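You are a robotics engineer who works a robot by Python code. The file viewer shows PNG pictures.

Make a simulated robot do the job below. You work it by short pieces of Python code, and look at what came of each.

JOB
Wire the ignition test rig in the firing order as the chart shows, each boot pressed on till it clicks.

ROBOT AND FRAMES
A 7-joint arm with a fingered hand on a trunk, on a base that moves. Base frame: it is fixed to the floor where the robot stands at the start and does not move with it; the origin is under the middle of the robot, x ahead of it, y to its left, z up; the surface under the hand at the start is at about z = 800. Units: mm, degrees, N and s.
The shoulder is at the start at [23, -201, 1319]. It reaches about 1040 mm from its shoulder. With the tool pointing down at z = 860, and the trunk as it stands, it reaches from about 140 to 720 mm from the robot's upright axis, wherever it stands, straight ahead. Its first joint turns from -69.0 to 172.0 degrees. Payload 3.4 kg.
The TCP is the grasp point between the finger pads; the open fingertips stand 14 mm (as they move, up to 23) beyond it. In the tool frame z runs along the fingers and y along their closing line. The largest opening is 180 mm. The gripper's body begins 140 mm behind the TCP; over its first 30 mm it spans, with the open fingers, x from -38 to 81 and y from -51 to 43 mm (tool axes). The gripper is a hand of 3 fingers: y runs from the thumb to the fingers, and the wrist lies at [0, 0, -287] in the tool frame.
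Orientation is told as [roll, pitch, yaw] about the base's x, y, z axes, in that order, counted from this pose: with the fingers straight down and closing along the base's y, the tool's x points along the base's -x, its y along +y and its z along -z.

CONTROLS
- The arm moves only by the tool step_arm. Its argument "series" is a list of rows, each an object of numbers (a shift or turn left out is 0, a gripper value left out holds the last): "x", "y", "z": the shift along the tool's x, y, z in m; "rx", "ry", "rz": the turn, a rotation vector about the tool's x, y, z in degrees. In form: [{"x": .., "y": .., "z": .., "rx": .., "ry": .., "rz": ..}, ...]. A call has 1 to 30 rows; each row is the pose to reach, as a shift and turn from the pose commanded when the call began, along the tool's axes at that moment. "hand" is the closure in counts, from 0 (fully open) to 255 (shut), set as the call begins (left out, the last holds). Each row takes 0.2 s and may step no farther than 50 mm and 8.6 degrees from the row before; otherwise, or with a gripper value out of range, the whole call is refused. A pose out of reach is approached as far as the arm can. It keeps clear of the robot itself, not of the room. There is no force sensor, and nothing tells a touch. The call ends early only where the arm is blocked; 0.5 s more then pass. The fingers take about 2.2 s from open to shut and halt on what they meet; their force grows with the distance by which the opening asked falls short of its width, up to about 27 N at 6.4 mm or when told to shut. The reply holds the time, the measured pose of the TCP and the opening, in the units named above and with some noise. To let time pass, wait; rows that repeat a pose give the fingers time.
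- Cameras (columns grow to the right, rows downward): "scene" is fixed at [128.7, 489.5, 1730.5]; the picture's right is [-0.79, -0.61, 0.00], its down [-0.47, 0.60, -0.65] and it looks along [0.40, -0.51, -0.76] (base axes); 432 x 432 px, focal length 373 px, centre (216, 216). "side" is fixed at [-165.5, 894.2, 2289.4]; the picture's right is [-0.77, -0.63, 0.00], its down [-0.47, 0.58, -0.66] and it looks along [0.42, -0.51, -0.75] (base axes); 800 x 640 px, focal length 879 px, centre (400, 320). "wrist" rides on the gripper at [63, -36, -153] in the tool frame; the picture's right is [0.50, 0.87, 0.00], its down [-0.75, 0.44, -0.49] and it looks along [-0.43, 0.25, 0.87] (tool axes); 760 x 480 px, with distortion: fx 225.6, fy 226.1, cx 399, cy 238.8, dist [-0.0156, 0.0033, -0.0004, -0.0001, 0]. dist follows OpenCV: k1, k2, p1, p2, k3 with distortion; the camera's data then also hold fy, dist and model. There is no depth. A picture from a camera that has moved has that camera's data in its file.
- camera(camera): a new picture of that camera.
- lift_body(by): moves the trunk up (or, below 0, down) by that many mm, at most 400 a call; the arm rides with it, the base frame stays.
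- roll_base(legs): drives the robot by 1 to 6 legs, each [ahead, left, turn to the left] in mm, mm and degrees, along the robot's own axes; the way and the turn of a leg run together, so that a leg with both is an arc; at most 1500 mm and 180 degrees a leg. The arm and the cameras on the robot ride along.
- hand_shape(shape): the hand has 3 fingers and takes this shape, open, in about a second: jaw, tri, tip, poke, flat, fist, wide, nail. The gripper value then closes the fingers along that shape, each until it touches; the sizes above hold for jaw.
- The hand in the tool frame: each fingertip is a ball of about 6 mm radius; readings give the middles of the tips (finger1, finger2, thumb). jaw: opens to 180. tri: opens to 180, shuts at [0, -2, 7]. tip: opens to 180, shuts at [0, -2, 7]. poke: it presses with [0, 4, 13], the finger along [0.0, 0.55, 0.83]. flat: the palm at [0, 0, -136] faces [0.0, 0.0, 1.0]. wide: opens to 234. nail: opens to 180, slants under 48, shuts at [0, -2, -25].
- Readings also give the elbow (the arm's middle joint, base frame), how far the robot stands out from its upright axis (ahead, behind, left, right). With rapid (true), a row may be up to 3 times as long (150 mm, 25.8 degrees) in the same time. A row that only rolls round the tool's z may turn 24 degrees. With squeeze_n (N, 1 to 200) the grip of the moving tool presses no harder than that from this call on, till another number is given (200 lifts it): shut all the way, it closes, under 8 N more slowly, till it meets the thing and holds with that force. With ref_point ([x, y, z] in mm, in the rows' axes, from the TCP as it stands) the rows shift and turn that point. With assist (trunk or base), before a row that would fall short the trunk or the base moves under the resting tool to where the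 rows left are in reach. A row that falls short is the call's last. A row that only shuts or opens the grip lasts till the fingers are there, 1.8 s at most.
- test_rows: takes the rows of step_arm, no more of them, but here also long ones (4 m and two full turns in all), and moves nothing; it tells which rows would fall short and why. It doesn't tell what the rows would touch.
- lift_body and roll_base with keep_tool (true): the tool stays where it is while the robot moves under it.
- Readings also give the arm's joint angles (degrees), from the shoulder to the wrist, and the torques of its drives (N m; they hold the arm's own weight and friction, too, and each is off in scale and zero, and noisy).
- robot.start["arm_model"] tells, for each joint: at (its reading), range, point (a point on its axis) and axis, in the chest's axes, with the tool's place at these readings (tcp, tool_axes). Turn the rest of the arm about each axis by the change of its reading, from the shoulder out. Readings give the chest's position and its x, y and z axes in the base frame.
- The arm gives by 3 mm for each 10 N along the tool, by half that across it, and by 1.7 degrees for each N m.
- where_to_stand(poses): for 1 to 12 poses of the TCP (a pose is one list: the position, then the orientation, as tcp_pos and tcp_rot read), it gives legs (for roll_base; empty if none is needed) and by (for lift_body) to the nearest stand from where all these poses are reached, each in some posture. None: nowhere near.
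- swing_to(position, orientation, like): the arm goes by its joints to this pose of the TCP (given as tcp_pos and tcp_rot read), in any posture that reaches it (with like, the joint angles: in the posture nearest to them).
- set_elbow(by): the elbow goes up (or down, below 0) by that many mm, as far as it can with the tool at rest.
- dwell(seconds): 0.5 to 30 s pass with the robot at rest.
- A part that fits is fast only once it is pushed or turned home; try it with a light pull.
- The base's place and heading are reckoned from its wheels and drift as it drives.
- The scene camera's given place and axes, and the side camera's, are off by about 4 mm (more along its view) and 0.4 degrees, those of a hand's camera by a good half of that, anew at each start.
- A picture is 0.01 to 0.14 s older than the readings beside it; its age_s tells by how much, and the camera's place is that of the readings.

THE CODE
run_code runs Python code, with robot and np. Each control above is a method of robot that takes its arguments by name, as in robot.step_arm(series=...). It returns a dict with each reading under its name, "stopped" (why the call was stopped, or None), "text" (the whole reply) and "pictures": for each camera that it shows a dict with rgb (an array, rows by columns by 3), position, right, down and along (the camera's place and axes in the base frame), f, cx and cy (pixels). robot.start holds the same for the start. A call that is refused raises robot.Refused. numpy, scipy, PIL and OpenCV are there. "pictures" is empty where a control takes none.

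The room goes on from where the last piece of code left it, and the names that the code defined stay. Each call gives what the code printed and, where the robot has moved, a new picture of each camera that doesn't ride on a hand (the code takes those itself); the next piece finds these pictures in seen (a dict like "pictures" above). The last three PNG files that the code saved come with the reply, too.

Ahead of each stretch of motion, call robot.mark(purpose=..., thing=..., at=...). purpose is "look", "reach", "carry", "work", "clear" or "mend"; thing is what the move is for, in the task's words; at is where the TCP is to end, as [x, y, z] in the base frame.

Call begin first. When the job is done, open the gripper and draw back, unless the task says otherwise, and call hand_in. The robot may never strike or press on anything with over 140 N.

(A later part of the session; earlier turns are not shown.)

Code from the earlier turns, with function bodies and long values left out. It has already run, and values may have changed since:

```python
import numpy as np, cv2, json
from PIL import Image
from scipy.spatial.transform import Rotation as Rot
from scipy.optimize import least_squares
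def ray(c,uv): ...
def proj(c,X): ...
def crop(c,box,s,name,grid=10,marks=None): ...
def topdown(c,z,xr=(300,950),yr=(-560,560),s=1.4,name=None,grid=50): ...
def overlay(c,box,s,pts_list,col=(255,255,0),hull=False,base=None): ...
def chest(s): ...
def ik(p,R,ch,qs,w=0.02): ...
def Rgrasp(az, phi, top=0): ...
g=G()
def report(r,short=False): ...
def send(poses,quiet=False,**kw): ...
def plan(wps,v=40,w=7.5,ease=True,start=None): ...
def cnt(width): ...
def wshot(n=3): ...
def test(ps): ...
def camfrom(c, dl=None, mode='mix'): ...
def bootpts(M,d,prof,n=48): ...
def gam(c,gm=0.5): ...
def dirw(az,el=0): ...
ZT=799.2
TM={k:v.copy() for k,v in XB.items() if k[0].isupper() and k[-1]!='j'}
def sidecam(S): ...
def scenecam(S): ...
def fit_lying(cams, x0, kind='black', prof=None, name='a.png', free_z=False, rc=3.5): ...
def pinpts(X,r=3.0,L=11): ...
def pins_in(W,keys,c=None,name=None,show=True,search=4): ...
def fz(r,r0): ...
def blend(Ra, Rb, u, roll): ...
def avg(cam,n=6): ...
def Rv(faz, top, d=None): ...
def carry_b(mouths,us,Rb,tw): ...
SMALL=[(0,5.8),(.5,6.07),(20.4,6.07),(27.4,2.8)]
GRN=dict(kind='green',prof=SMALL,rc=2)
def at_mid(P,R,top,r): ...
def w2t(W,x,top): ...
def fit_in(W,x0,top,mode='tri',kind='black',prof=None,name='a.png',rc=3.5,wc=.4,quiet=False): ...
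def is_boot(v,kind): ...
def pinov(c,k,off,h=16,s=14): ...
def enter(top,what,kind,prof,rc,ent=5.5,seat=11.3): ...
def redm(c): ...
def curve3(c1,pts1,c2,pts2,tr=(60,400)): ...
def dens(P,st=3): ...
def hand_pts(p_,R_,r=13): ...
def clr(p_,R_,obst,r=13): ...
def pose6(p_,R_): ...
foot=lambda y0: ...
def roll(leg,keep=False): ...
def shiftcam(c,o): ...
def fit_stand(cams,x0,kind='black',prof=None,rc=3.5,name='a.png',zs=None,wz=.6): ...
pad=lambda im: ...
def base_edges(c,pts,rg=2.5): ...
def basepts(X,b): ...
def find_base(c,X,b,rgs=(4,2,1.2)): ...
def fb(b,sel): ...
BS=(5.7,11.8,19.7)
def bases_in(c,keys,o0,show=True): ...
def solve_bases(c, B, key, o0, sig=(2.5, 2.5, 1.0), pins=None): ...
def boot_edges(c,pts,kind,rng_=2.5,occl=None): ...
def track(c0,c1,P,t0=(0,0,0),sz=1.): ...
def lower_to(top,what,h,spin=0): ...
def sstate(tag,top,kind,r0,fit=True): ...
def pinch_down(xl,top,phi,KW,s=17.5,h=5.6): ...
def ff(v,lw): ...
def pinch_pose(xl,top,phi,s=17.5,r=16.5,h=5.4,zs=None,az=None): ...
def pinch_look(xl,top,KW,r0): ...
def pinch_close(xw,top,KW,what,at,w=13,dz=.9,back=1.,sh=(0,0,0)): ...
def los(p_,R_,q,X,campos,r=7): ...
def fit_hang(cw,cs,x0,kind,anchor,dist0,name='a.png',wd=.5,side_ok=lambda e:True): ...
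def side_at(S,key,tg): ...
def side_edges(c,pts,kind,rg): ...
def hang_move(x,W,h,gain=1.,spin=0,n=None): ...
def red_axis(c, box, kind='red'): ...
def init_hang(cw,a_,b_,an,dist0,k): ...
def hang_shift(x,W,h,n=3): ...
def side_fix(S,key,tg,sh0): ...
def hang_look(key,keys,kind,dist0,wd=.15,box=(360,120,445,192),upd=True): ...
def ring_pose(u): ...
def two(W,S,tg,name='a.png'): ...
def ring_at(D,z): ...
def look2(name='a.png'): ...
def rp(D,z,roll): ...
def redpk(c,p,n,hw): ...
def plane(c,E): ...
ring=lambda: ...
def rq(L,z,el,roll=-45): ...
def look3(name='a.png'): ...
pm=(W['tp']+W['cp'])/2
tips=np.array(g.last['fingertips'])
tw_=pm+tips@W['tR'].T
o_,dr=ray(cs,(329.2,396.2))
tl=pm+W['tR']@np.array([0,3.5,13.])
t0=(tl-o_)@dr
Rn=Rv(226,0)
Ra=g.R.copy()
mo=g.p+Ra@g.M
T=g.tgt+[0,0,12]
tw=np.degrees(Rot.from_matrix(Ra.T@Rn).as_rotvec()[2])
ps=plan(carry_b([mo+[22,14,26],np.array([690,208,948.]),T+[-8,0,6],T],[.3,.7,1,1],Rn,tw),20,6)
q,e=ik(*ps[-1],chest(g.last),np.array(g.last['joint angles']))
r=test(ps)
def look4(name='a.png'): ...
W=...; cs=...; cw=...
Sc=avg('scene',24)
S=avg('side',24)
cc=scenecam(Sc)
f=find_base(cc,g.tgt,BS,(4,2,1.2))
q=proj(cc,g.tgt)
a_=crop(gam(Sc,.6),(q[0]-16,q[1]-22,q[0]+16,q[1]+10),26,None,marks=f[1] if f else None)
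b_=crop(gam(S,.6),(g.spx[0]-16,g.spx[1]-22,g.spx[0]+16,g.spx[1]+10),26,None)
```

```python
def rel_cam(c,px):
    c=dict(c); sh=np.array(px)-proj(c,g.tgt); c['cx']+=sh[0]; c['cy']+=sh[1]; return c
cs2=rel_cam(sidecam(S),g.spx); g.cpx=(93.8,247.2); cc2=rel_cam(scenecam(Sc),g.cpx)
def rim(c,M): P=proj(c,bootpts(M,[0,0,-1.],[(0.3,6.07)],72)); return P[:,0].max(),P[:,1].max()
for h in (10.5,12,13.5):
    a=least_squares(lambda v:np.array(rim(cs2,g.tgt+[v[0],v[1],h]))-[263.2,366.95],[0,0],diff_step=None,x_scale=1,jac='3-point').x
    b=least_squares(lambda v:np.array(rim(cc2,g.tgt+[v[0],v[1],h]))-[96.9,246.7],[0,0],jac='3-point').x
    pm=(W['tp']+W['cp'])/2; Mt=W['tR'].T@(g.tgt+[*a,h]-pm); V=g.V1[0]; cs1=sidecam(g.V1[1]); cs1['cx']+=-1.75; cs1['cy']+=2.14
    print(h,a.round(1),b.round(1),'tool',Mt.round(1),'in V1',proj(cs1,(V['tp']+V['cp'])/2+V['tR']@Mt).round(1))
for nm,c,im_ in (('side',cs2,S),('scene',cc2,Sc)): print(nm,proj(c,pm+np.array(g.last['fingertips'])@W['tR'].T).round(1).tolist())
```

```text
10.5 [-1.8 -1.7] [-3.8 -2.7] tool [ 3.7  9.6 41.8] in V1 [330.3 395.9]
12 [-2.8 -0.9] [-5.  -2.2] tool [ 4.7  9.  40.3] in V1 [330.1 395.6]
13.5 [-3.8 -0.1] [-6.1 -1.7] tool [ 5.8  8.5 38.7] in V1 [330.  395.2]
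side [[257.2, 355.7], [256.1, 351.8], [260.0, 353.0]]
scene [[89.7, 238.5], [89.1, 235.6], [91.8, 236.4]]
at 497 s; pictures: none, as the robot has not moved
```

```python
pm=(W['tp']+W['cp'])/2; mo_w=g.tgt+[-3.0,-.85,12]; g.M=W['tR'].T@(mo_w-pm); g.d=g.M-[0,3.3,13]; g.d/=np.linalg.norm(g.d); g.mo=mo_w; print(g.M,g.d)
lower_to(0,"red wire's boot",5.5,spin=-5); report(g.last); W,cw,cs=look4(); S=dict(cs); Sc=avg('scene',20)
print(S['rgb'][361:372,255:267,0]); print(S['rgb'][361:372,255:267,1])
cc2=rel_cam(scenecam(Sc),(94.5,247.2)); M=(W['tp']+W['cp'])/2+W['tR']@g.M; print(rim(cs,M),rim(cc2,M)); box=(80,226,112,258)
Image.fromarray(overlay(cc2,box,26,[bootpts(M,W['tR']@g.d,SMALL),basepts(g.tgt,BS)],hull=True,base=crop(gam(Sc,.6),box,26,None))).save('b.png')
```

```text
[ 4.94185869  8.89546731 40.25629128] [0.17487016 0.19799843 0.9644776 ]
t 497.6 pos [742.8 215.9 970.3] err [-0.3  0.4  1.5] rot [ 0.2 -0.2  0.3] w 0.0 stop None
  q [90.3, 36.4, -101.5, 51.3, -97.3, 86.1, 153.5] tau [27.29, -1.56, 7.7, 0.84, 1.04, -0.09, 0.06] elbow [416.1, 186.2, 1320.9] tips [[3.6, 2.6, 8.7], [-5.3, 3.9, 7.8], [-0.2, -3.8, 7.8]] chest [77.6, 585.7, 1326.5]
model mouth-target [0.6 0.5 6. ] [[3.6, 2.6, 8.7], [-5.3, 3.9, 7.8], [-0.2, -3.8, 7.8]]
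[[ 59  44  45  46  48  57  41  43  49  51  57  55]
 [ 70  45  44  46  52  68  56  47  51  55  58  62]
 [ 70  45  45  49  60  82  71  63  63  65  62  63]
 [ 66  46  49  57  80  95  86  71  66  66  65  64]
 [ 62  49  58  79 101 103  99  79  68  66  65  65]
 [ 58  60  79  99 109 113 107  81  69  66  64  64]
 [ 53  62  84 102 115 115  98  75  67  65  65  65]
 [ 50  56  72  93 110  98  74  66  63  66  67  68]
 [ 59  59  62  69  88  82  62  61  61  65  65  66]
 [ 66  60  59  57  62  68  48  38  60  63  64  67]
 [ 65  61  56  36  46  58  47  27  42  60  63  65]]
[[105  90  89  89  87  82  47  34  34  31  32  25]
 [116  91  89  88  86  81  45  20  20  22  24  27]
 [117  90  87  85  80  75  40  23  25  28  26  27]
 [113  89  84  78  75  60  33  22  25  28  28  28]
 [105  83  75  71  62  38  29  22  25  29  28  28]
 [ 88  72  65  55  38  29  30  24  26  28  28  28]
 [ 60  48  43  36  34  33  29  23  26  29  29  29]
 [ 34  26  24  30  42  35  21  24  26  30  31  31]
 [ 29  25  21  22  39  38  25  27  28  30  30  31]
 [ 32  26  25  23  27  37  21  12  30  30  29  32]
 [ 31  29  26   9  20  34  27   8  18  29  29  30]]
(np.float64(261.8343187492327), np.float64(368.42926718342966)) (np.float64(95.9545744188233), np.float64(247.6436662409144))
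at 498 s; pictures: scene, side, a.png, b.png
```

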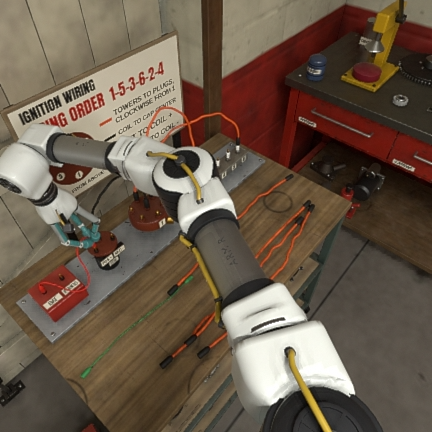

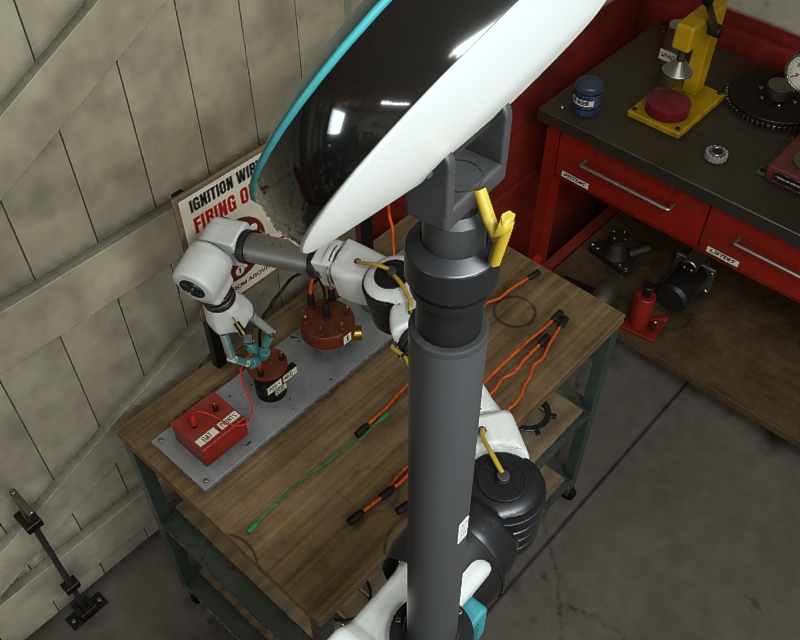

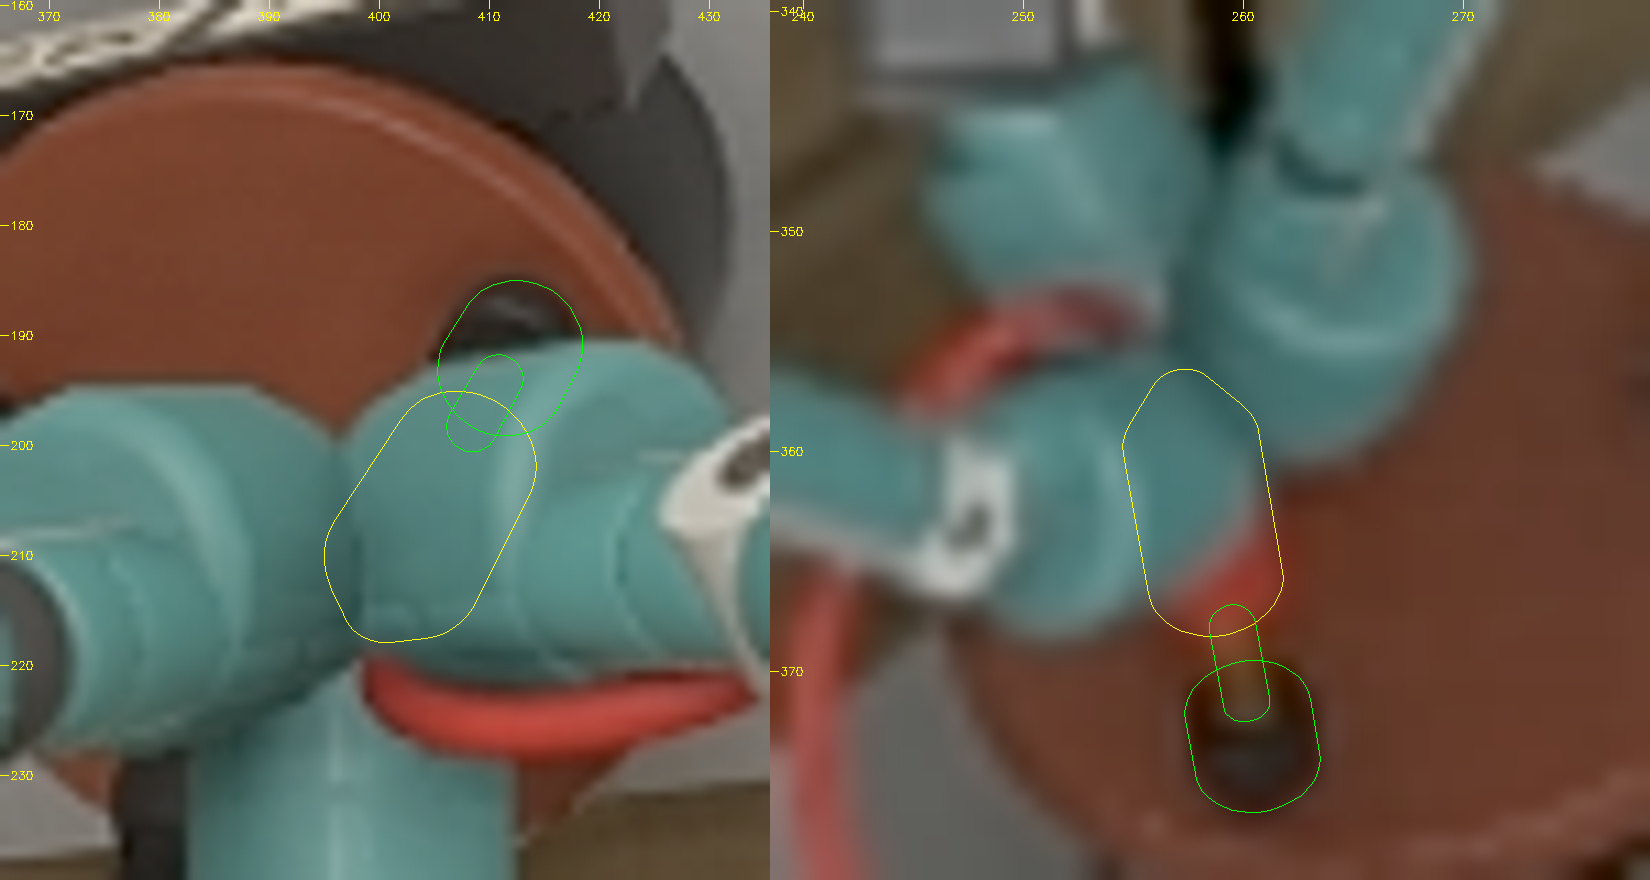

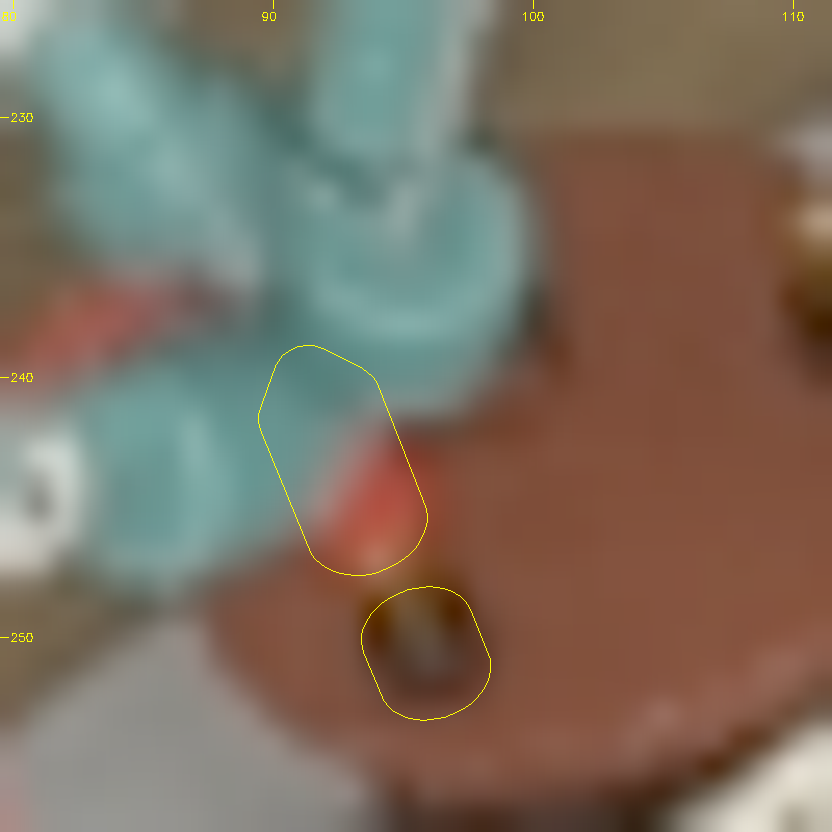

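```python
p_=g.p+[-1.2,-.1,0]; R_=g.R.copy(); send([(p_-[0,0,1.2],R_),(p_-[0,0,2.5],R_)],quiet=True); g.r0=g.last; g.pA=p_-[0,0,6.3]; g.RA=R_
send([(p_-[0,0,z],R_) for z in (4.2,6,8,10,12)]); print('F',fz(g.last,g.r0).round(1)); W,cw,cs=look4()
```

```text
t 500.2 pos [744.  217.3 968.2] err [ 2.1  1.9 11.4] rot [ 0.4 -0.6  0.1] w 0.0 stop None
  q [89.8, 36.3, -101.4, 50.9, -97.4, 85.4, 153.5] tau [13.81, -0.75, 3.39, 1.46, 1.21, 0.09, 0.05] elbow [415.9, 184.7, 1314.7] tips [[4.3, 2.2, 7.6], [-4.9, 2.2, 7.8], [0.2, -5.2, 8.6]] chest [75.1, 589.6, 1326.9]
F [ 2.2  0.1 14.3]
model mouth-target [ 0.9  1.3 -1. ] [[4.3, 2.2, 7.6], [-4.9, 2.2, 7.8], [0.2, -5.2, 8.6]]
at 500 s; pictures: scene, side, a.png
```

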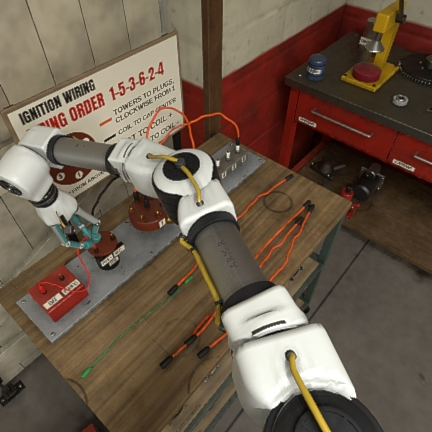

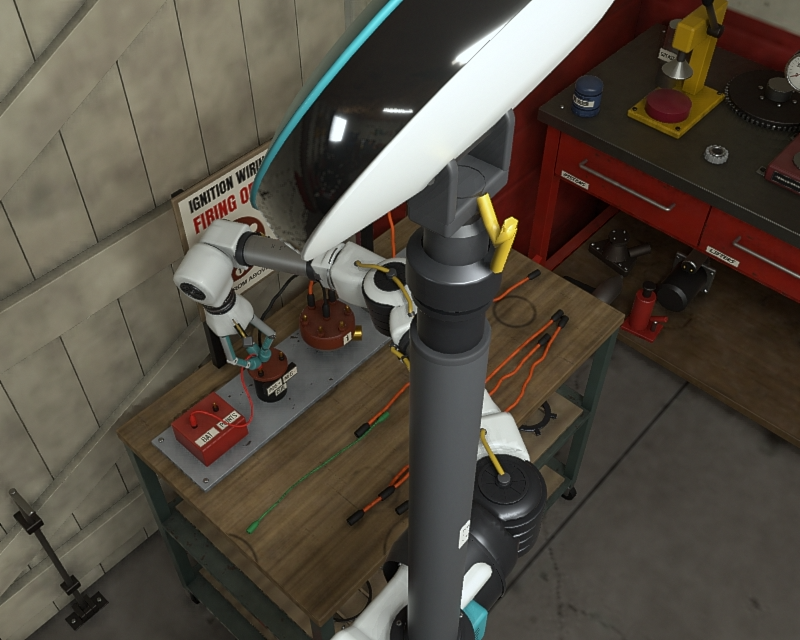

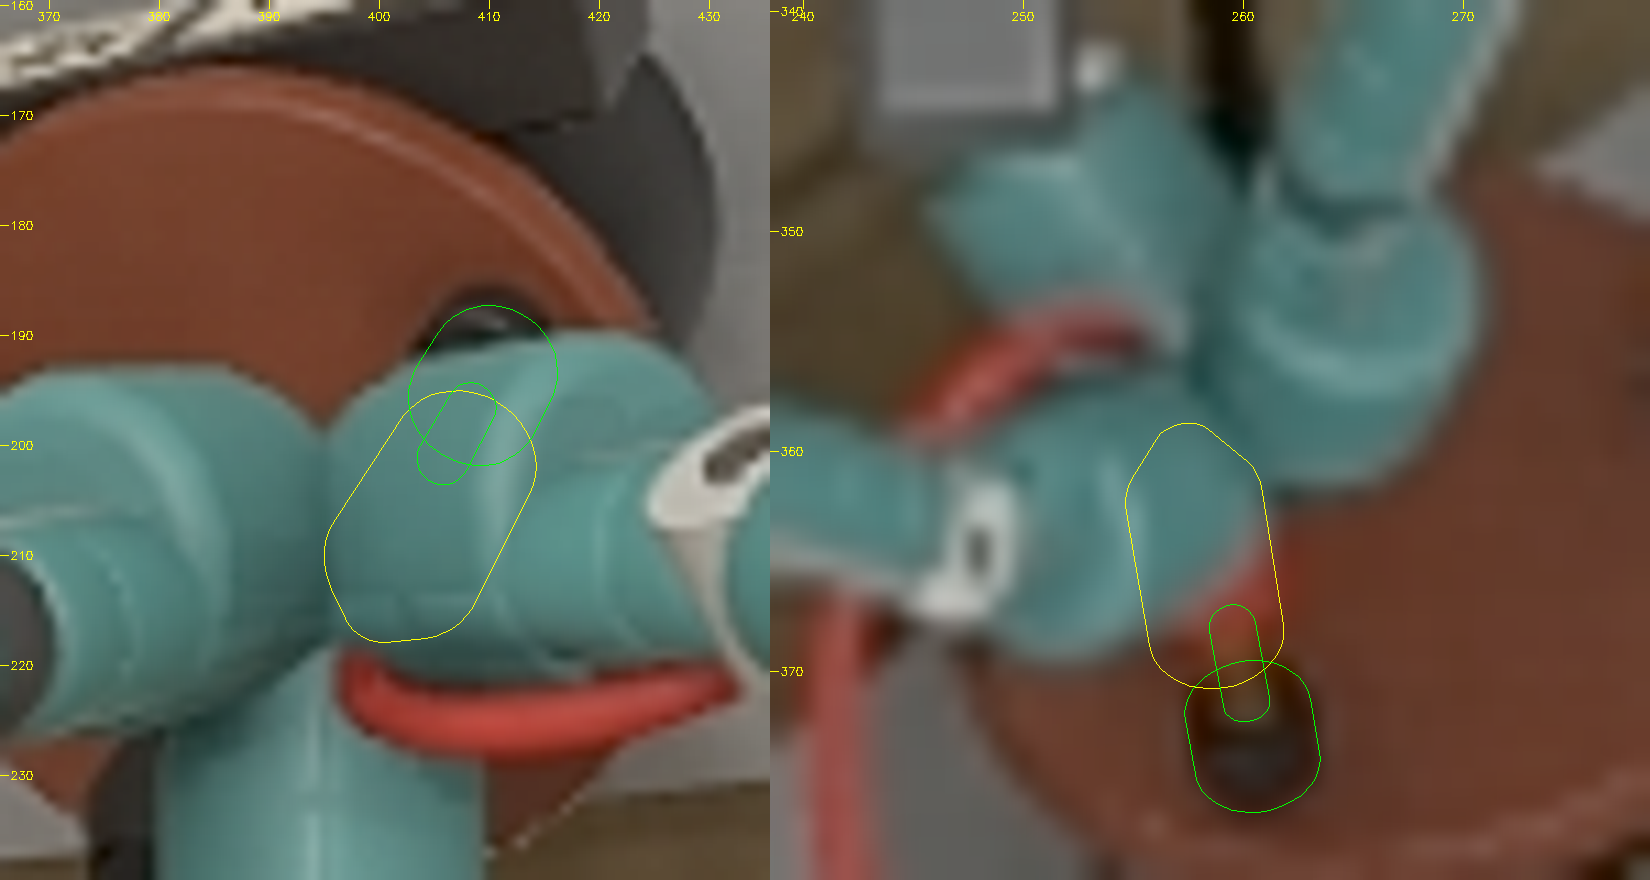

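```python
g.M=g.M+g.d*3.0+R_.T@(dirw(309)*3.1); sh=dirw(129)*3.1
robot.mark(purpose="mend",thing="red wire's boot",at=list((p_+sh-[0,0,8]).round()))
send([(p_-[0,0,6],R_),(p_+[0,0,0],R_),(p_+[0,0,3]+sh*.4,R_),(p_+[0,0,3]+sh,R_),(p_+[0,0,1.5]+sh,R_),(p_+[0,0,.5]+sh,R_)]); W,cw,cs=look4(); S=dict(cs); M=(W['tp']+W['cp'])/2+W['tR']@g.M; print(rim(cs,M),rim(cs,g.tgt+[0,0,(M-g.tgt)[2]]))
print(S['rgb'][363:373,255:267,0]); print(S['rgb'][363:373,255:267,1])
```

```text
t 501.7 pos [740.5 217.7 970.4] err [ 0.5 -0.1  1.1] rot [ 0.3 -0.2  0.3] w 0.0 stop None
  q [90.4, 36.8, -101.4, 52.5, -97.4, 86.4, 154.2] tau [28.8, -1.21, 7.92, 1.06, 0.82, -0.15, 0.14] elbow [415.1, 181.4, 1323.1] tips [[5.1, 3.2, 9.1], [-5.5, 3.0, 8.0], [-0.2, -3.4, 7.9]] chest [78.2, 586.6, 1327.5]
model mouth-target [-0.2  0.2  3.3] [[5.1, 3.2, 9.1], [-5.5, 3.0, 8.0], [-0.2, -3.4, 7.9]]
(np.float64(262.374260243525), np.float64(369.40005263752676)) (np.float64(262.38196188522653), np.float64(369.2906514230822))
[[ 80  58  46  47  49  56  69  54  54  60  62  63]
 [ 71  61  45  47  52  65  83  73  66  68  66  66]
 [ 66  60  46  50  60  85  94  86  75  70  67  67]
 [ 66  56  50  58  81 102 100  97  79  69  66  66]
 [ 67  54  59  80  97 104 106  96  76  69  67  67]
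 [ 64  55  58  80  93 103  97  80  70  68  69  69]
 [ 49  45  47  59  82  82  70  68  66  66  67  68]
 [ 53  52  54  53  57  60  44  40  62  65  65  69]
 [ 61  59  53  34  40  51  42  28  43  61  64  66]
 [ 64  61  59  28  37  47  41  24  30  60  64  66]]
[[126 105  92  92  92  89  81  42  29  31  31  29]
 [117 108  92  91  90  85  74  40  26  29  29  29]
 [113 106  90  88  83  80  57  33  26  28  29  29]
 [112 101  86  79  77  65  37  31  26  27  28  29]
 [109  87  77  73  61  41  32  30  26  28  29  30]
 [ 89  67  51  50  42  39  33  26  26  29  32  32]
 [ 49  35  25  25  40  37  27  28  29  29  30  32]
 [ 32  26  26  24  29  34  19  14  31  31  30  33]
 [ 30  29  26  12  22  34  27  10  19  31  30  31]
 [ 31  29  33  10  24  36  31  13  12  32  32  31]]
at 502 s; pictures: scene, side, a.png
```

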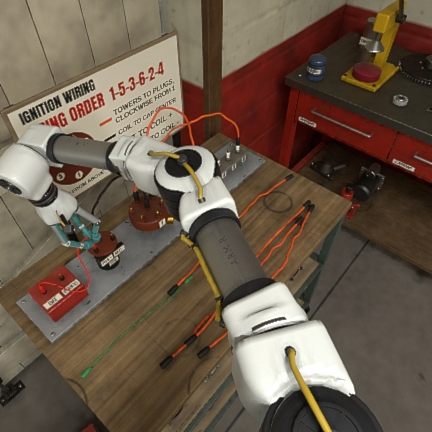

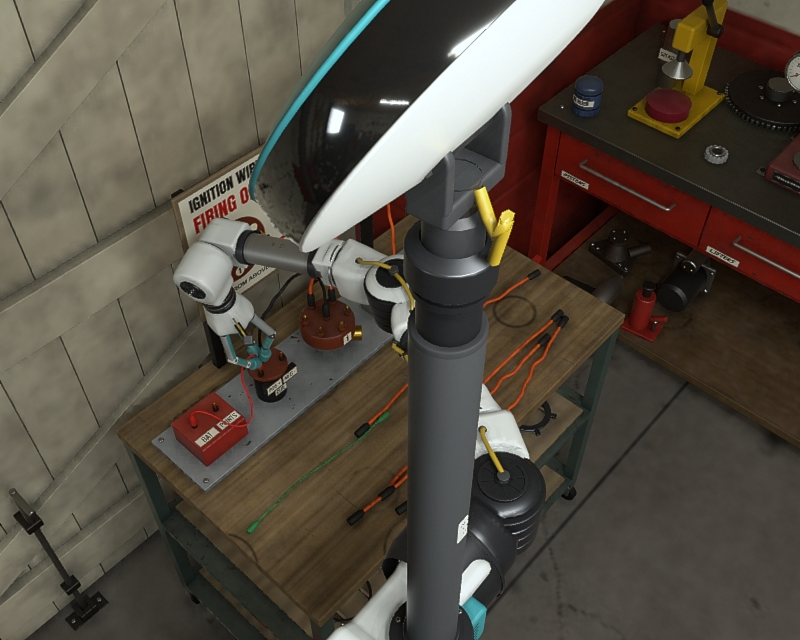

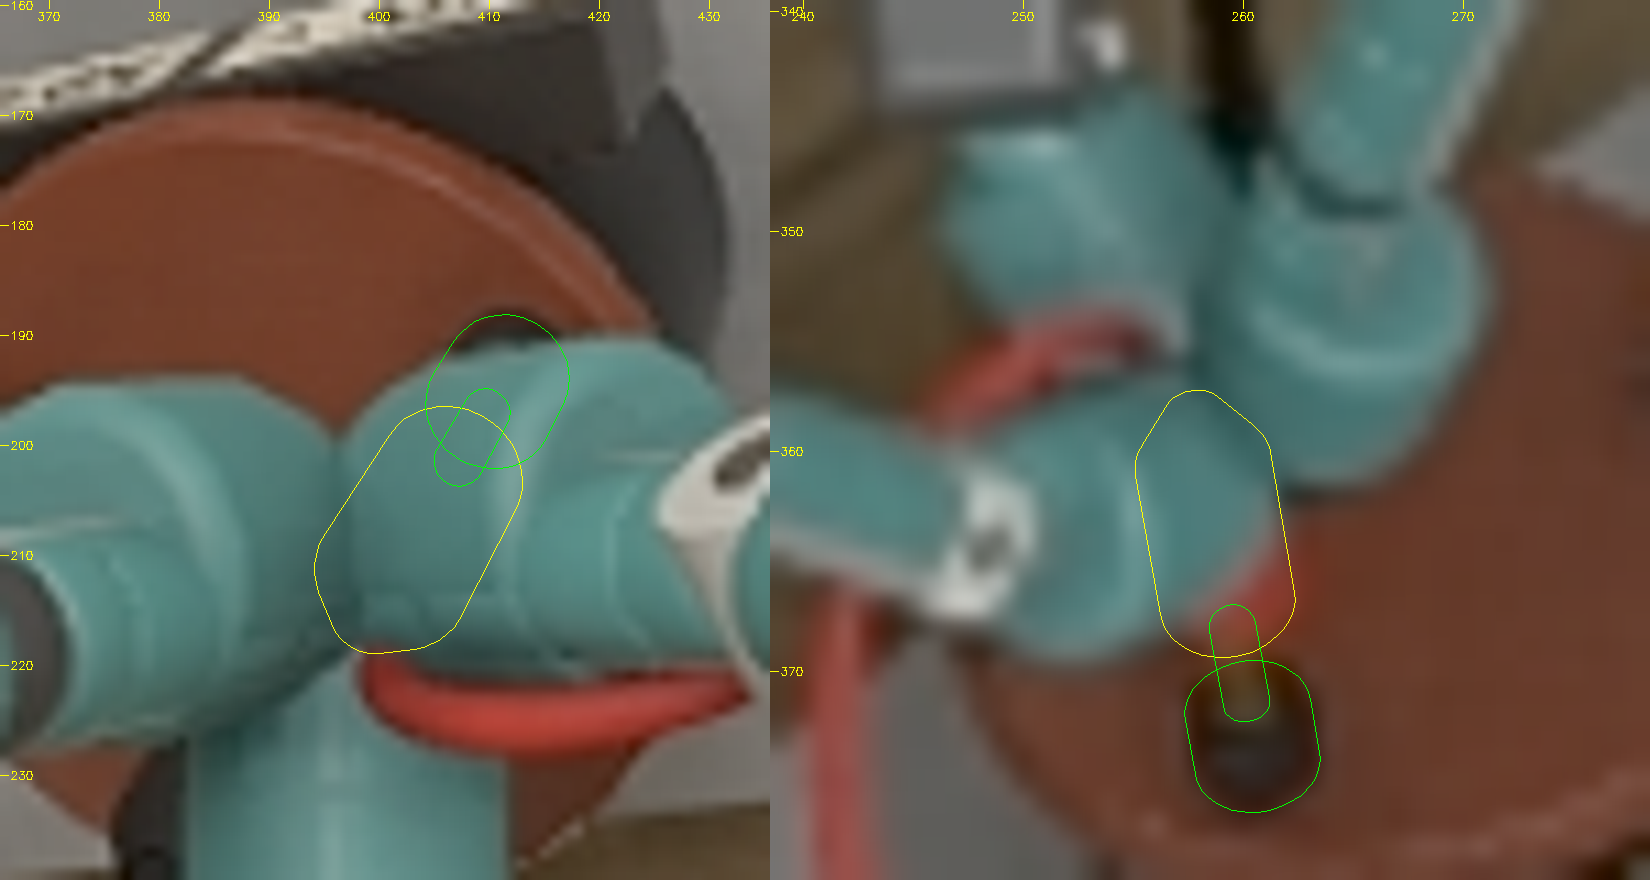

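```python
p_=g.p+[0,.5,0]; g.r0=g.last; robot.mark(purpose="work",thing="red wire's boot",at=list((p_-[0,0,9]).round()))
send([(p_-[0,0,z],R_) for z in (.8,2.4,4,6,8)]); print('F',fz(g.last,g.r0).round(1)); W,cw,cs=look4()
```

```text
t 503.2 pos [739.4 219.6 963.8] err [-0.6  1.3  2.5] rot [ 0.3 -0.2  0.3] w 0.0 stop None
  q [89.6, 36.5, -101.4, 52.0, -97.5, 85.7, 154.2] tau [26.61, -1.19, 7.32, 0.74, 0.73, -0.2, 0.05] elbow [412.1, 183.4, 1316.3] tips [[4.4, 3.6, 8.1], [-5.5, 3.0, 8.0], [-0.1, -3.3, 7.4]] chest [78.3, 586.6, 1327.5]
F [-0.   0.4  2.7]
model mouth-target [-0.7  1.4 -4. ] [[4.4, 3.6, 8.1], [-5.5, 3.0, 8.0], [-0.1, -3.3, 7.4]]
at 503 s; pictures: scene, side, a.png
```

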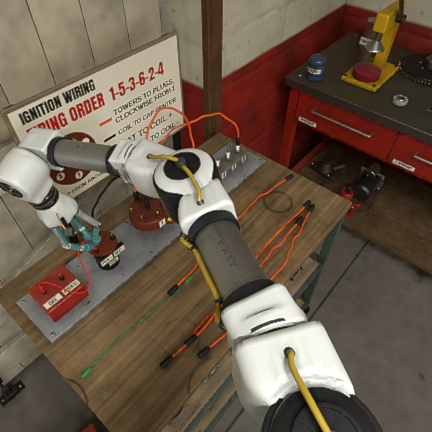

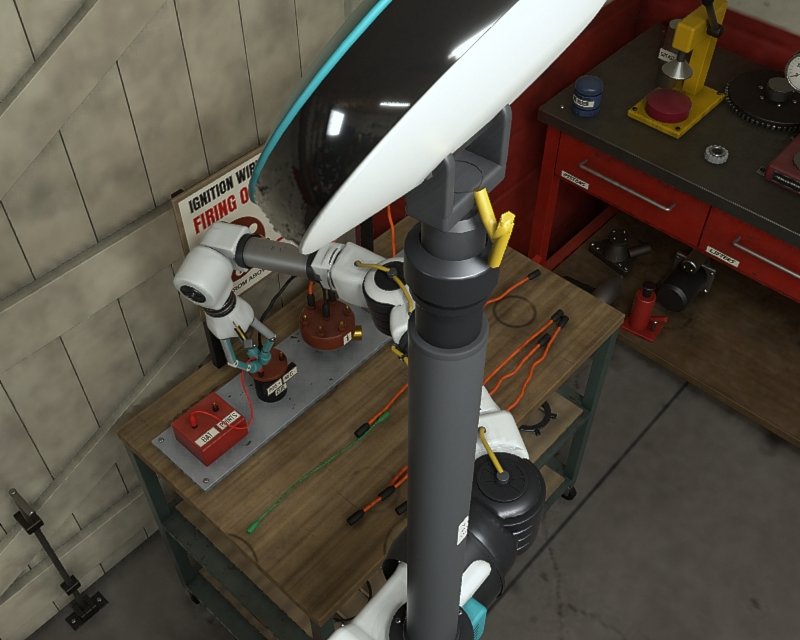

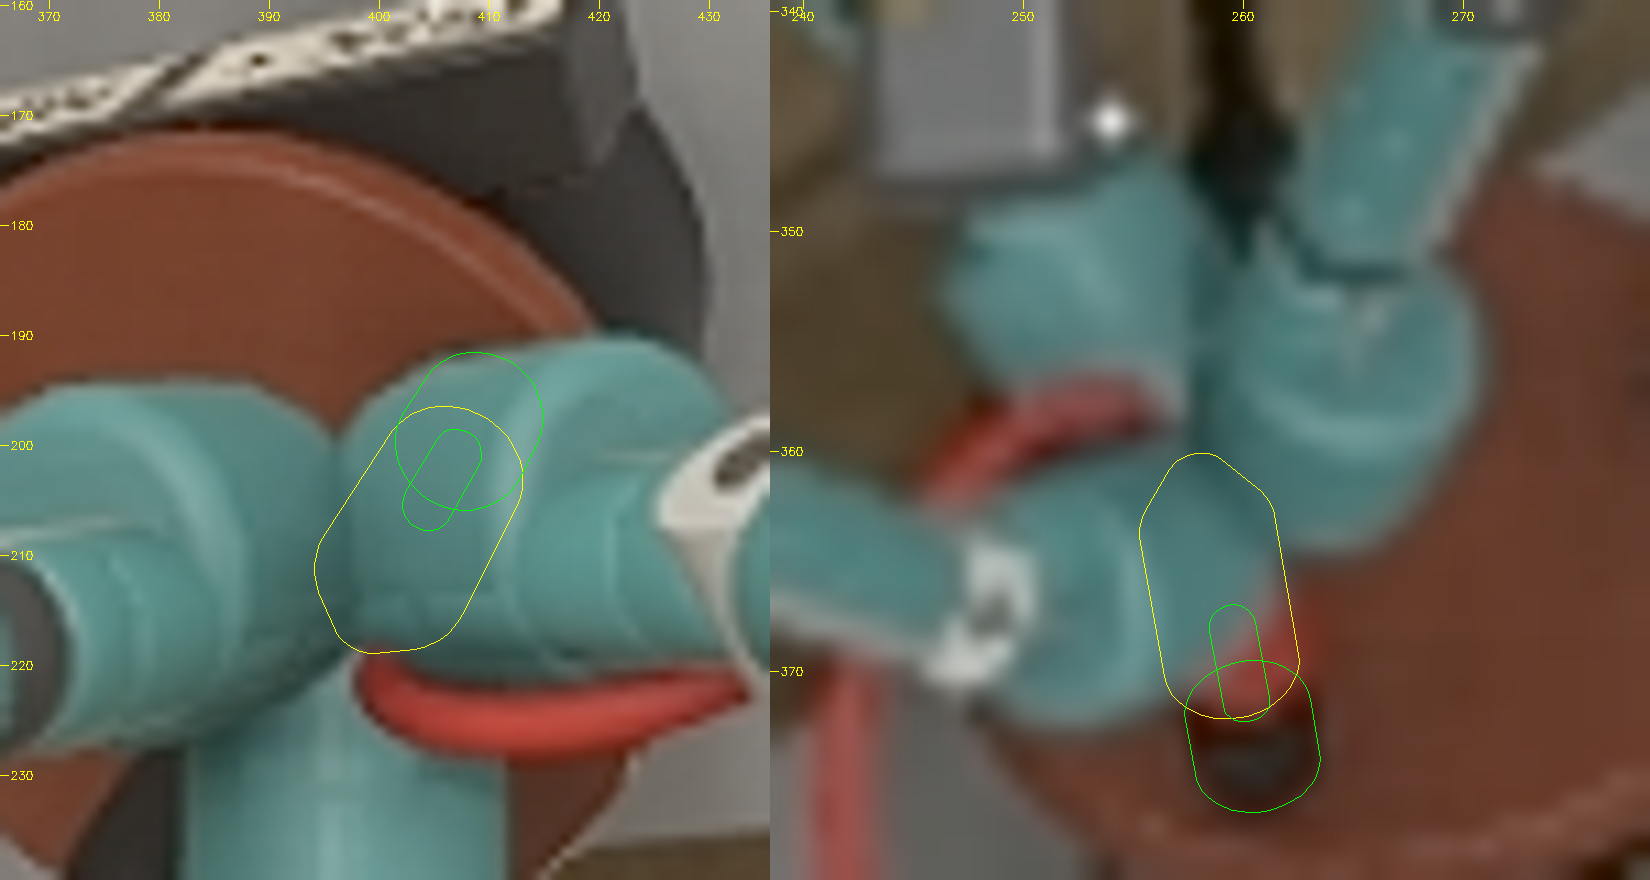

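```python
p1=g.p+[.4,-.9,0]; robot.mark(purpose="work",thing="red wire's boot",at=list((p1-[0,0,6]).round()))
send([(p1-[0,0,z],R_) for z in (2,5,8,11,14,17)],hand=255,squeeze_n=20); print('F',fz(g.last,g.r0).round(1)); W,cw,cs=look4(); print(g.p, W['tp'])
```

```text
t 504.8 pos [740.9 222.  958.8] err [ 0.5  4.6 14.5] rot [ 0.4 -0.7  0.1] w 0.0 stop None
  q [88.8, 36.0, -101.2, 50.7, -97.6, 84.7, 153.8] tau [9.28, 0.23, 2.13, 1.04, 0.47, -0.61, 0.04] elbow [416.4, 187.3, 1310.7] tips [[3.1, 1.3, 7.4], [-4.5, 1.1, 6.8], [-0.3, -4.8, 8.2]] chest [73.8, 590.4, 1326.9]
F [ 0.1  1.7 26.1]
model mouth-target [  0.6   2.2 -15. ] [[3.1, 1.3, 7.4], [-4.5, 1.1, 6.8], [-0.3, -4.8, 8.2]]
[740.39633035 217.44668311 944.25465579] [740.9 222.  958.8]
at 507 s; pictures: scene, side, a.png
```

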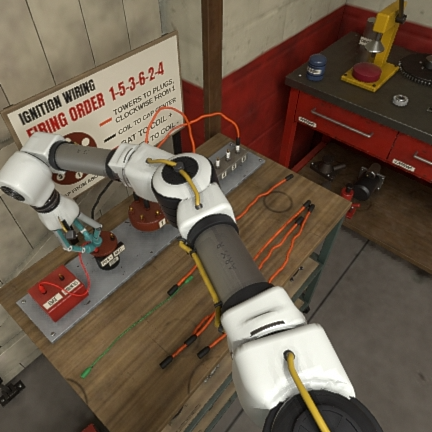

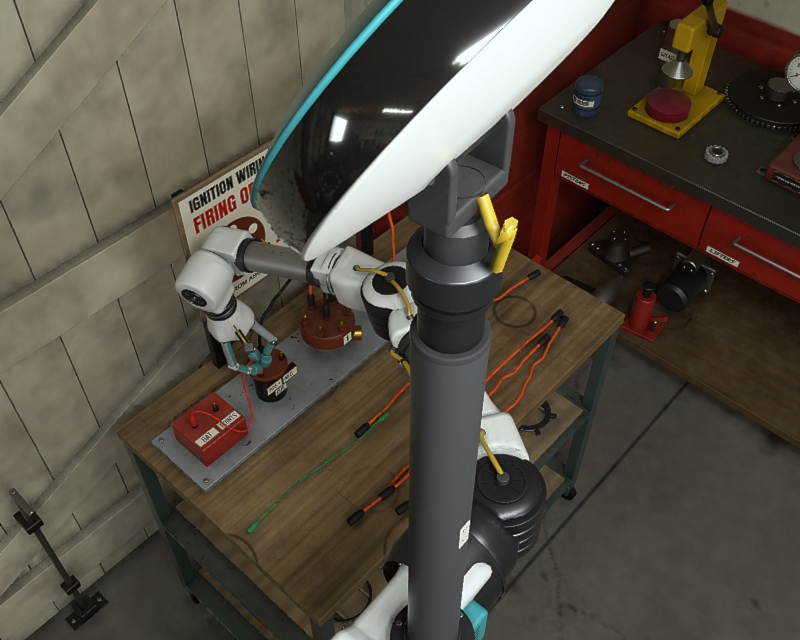

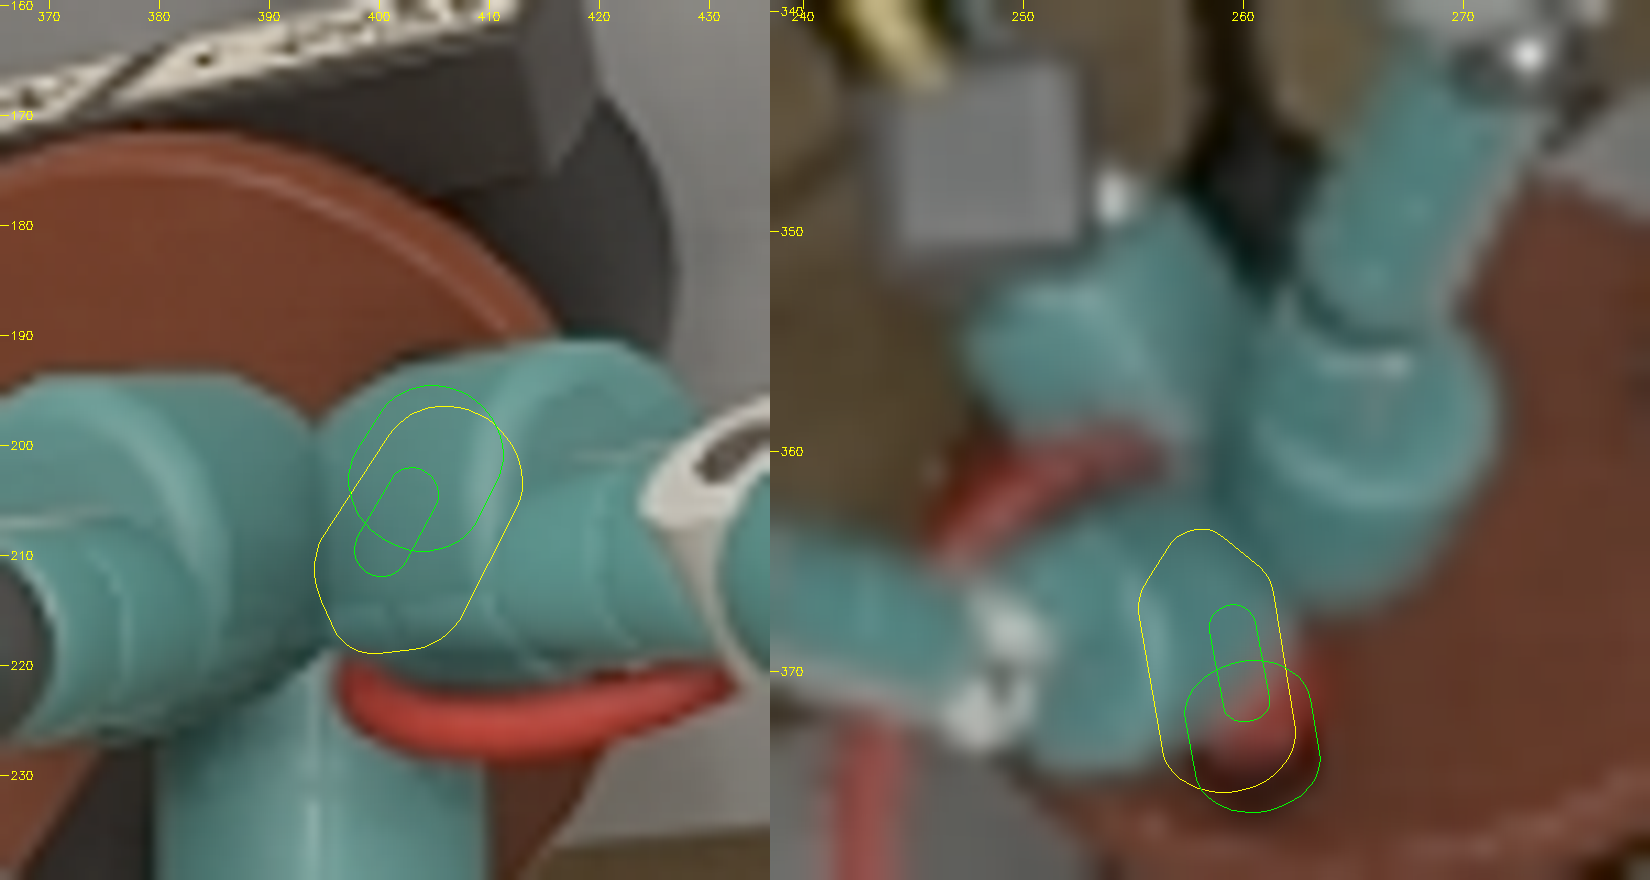

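```python
pn=np.array([g.p[0],g.p[1],956.2]); send([(pn-[0,0,6],R_),(pn,R_),(pn+[0,0,2.6],R_),(pn+[0,0,5],R_)]); print('F',fz(g.last,g.r0).round(1)); W,cw,cs=look4()
```

```text
t 508.6 pos [740.2 216.4 959.9] err [-0.2 -1.  -1.3] rot [ 0.2 -0.1  0.3] w 0.0 stop None
  q [89.3, 36.6, -101.3, 52.0, -97.8, 85.6, 154.3] tau [34.16, -2.08, 9.79, 1.48, 1.5, -0.06, 0.14] elbow [415.1, 183.5, 1316.0] tips [[3.3, 3.1, 8.7], [-5.0, 3.4, 8.4], [0.8, -3.9, 8.2]] chest [78.6, 584.6, 1326.9]
F [ 0.2 -2.  -7.1]
model mouth-target [-0.2 -0.7 -6. ] [[3.3, 3.1, 8.7], [-5.0, 3.4, 8.4], [0.8, -3.9, 8.2]]
at 509 s; pictures: scene, side, a.png
```

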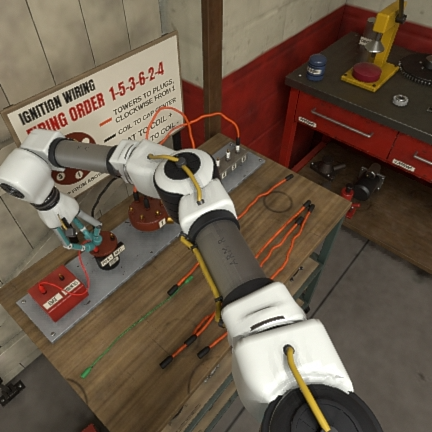

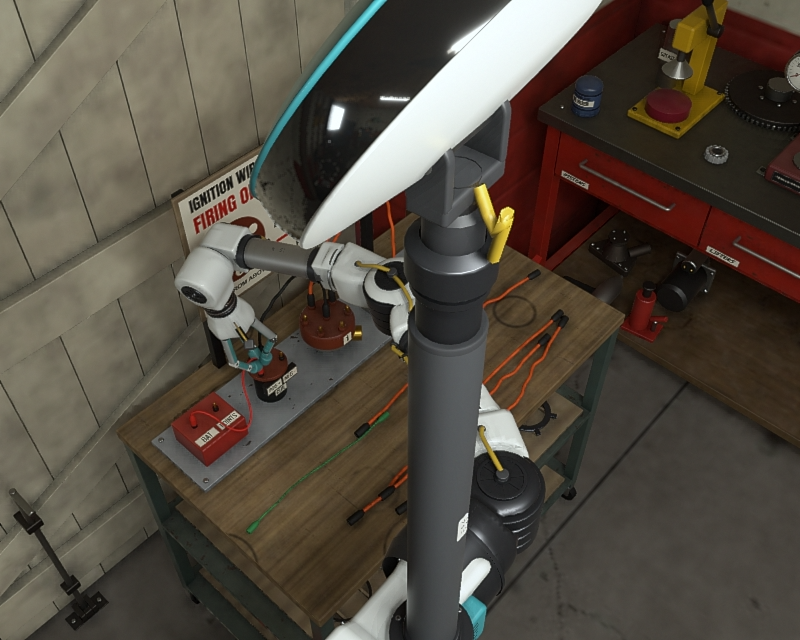

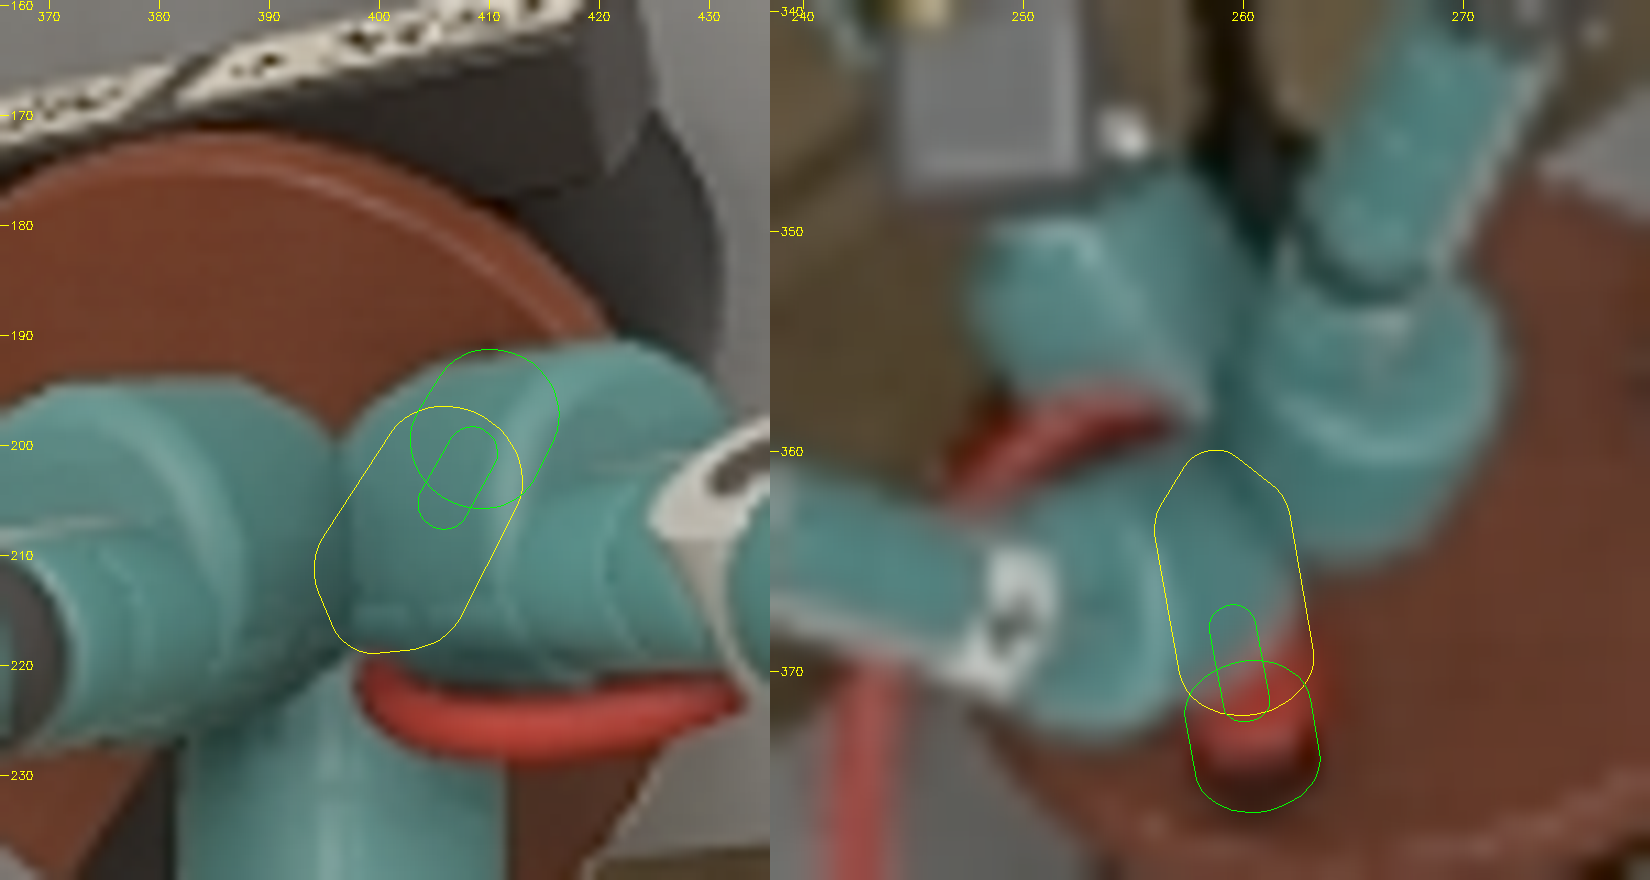

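```python
g.done.add('CP') if isinstance(g.done,set) else g.done.append('CP'); print(g.done)
W=wshot(5); S=avg('side',12); cw=camfrom(W); cs=sidecam(S); sh=g.spx-proj(cs,g.tgt); cs['cx']+=sh[0]; cs['cy']+=sh[1]
a_=topdown(cw,ZT+5,(480,620),(-20,220),4,None,20); b_=topdown(cs,ZT+5,(480,620),(-20,220),4,None,20); Image.fromarray(np.vstack([a_,b_])).save('a.png')
```

```text
['T6', 'P6', 'P2', 'T2', 'CC', 'HT', 'BAT', 'CP']
at 509 s; pictures: a.png
```

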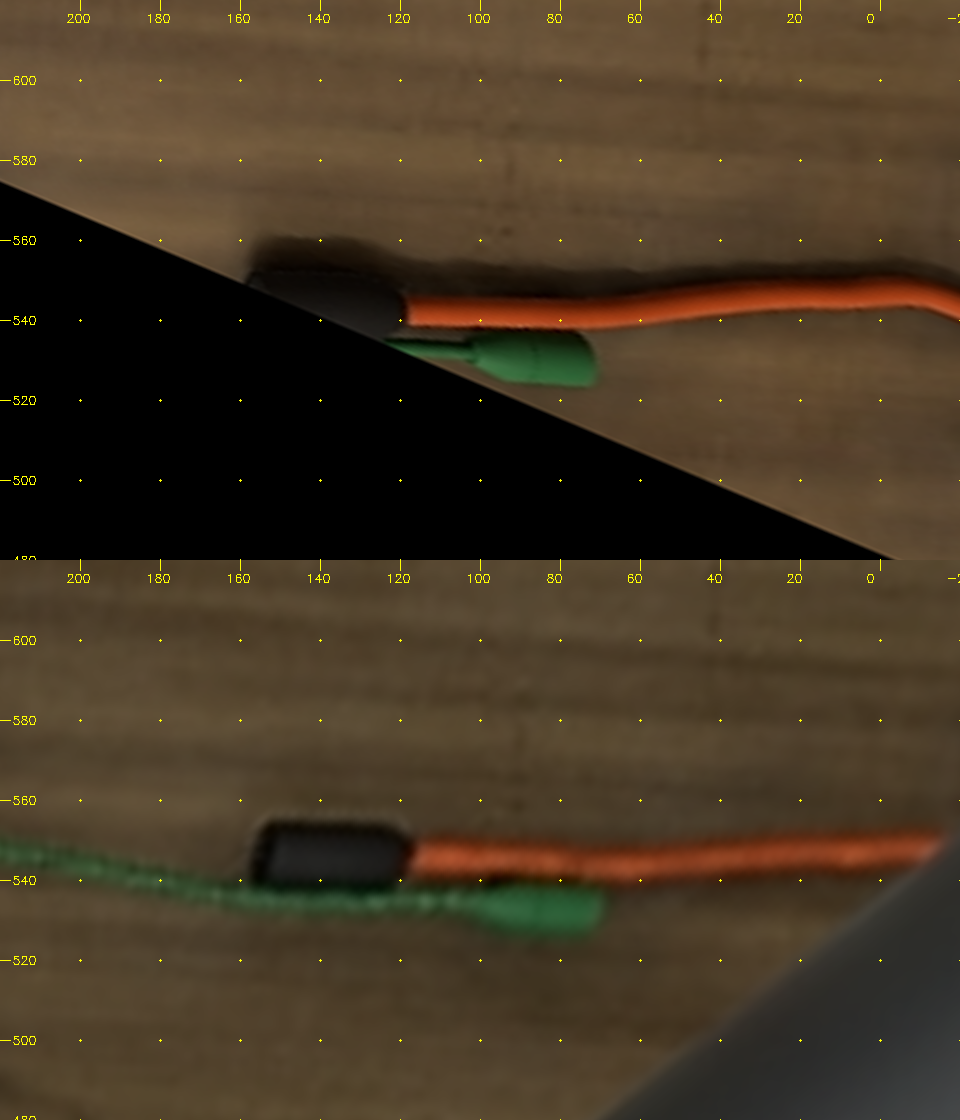

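```python
Ra=g.R.copy(); pn=np.array([g.p[0],g.p[1],957.]); h=dirw(222)
xg=np.array([529.5,73.,ZT+6.07,264.,0]); Rh=Rgrasp(257,55,0); ph,_=at_mid(np.array([529.,100,ZT+40]),Rh,0,19)
tw=np.degrees(Rot.from_matrix(Ra.T@Rh).as_rotvec()[2]); print(tw,ph)
w1=[(pn+h*12+[0,0,6],Ra),(pn+h*45+[0,0,14],blend(Ra,Rh,.1,tw)),(np.array([650.,155,950]),blend(Ra,Rh,.4,tw)),(np.array([570.,120,895]),blend(Ra,Rh,.85,tw)),(ph,Rh)]
ps=plan(w1,30,7,start=(pn,Ra)); print([min(v[0] for v in clr(*a,{k:g.ob[k] for k in('K','HT')},19).values()) for a in ps]); r=test(ps)
if 'every row' in r['text']:
    robot.mark(purpose="clear",thing="red wire",at=list((pn+h*45+[0,0,14]).round())); send([(pn,Ra),(pn,Ra)],hand=cnt(24.5),squeeze_n=8,quiet=True); send(ps[:3],quiet=True)
    robot.mark(purpose="reach",thing="green wire's boot",at=[497,92,812]); send(ps[3:])
    W=wshot(4); cw=camfrom(W); xg=fit_lying([cw],xg,**GRN); Image.fromarray(W['rgb']).resize((1520,960),Image.BICUBIC).save('b.png'); topdown(cw,ZT+4,(470,600),(-20,200),5,'c.png',20)
```

```text
-35.67935947814576 [528.15262977  96.32963628 850.38304046]
[2.1, 1.7, 9.6, 24.4, 46.8, 71.2, 94.6, 110.9, 130.1, 149.2, 159.9, 164.9]
every row is in reach
fingertips at the last pose, as now bent (base frame): [[525.0, 95.0, 841.0], [534.0, 94.0, 842.0], [527.0, 90.0, 846.0]]
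t 513.7 pos [529.4  96.7 850. ] err [ 1.2  0.4 -0.4] rot [-0.1 -0.3  0.3] w 25.1 stop None
  q [84.9, 55.1, -116.1, 86.1, -116.3, 85.7, 141.8] tau [20.83, 1.68, 8.18, 1.75, 0.52, 0.05, 0.13] elbow [326.5, 88.8, 1293.7] tips [[15.8, 9.2, 6.3], [-16.8, 10.1, 6.5], [0.3, -19.7, 6.7]] chest [76.4, 585.9, 1330.8]
mouth [531.   76.9 805.1] az,el [266.4  -0.2] tail [532.7 104.2 805.2] [42]
at 514 s; pictures: scene, side, a.png, b.png, c.png
```

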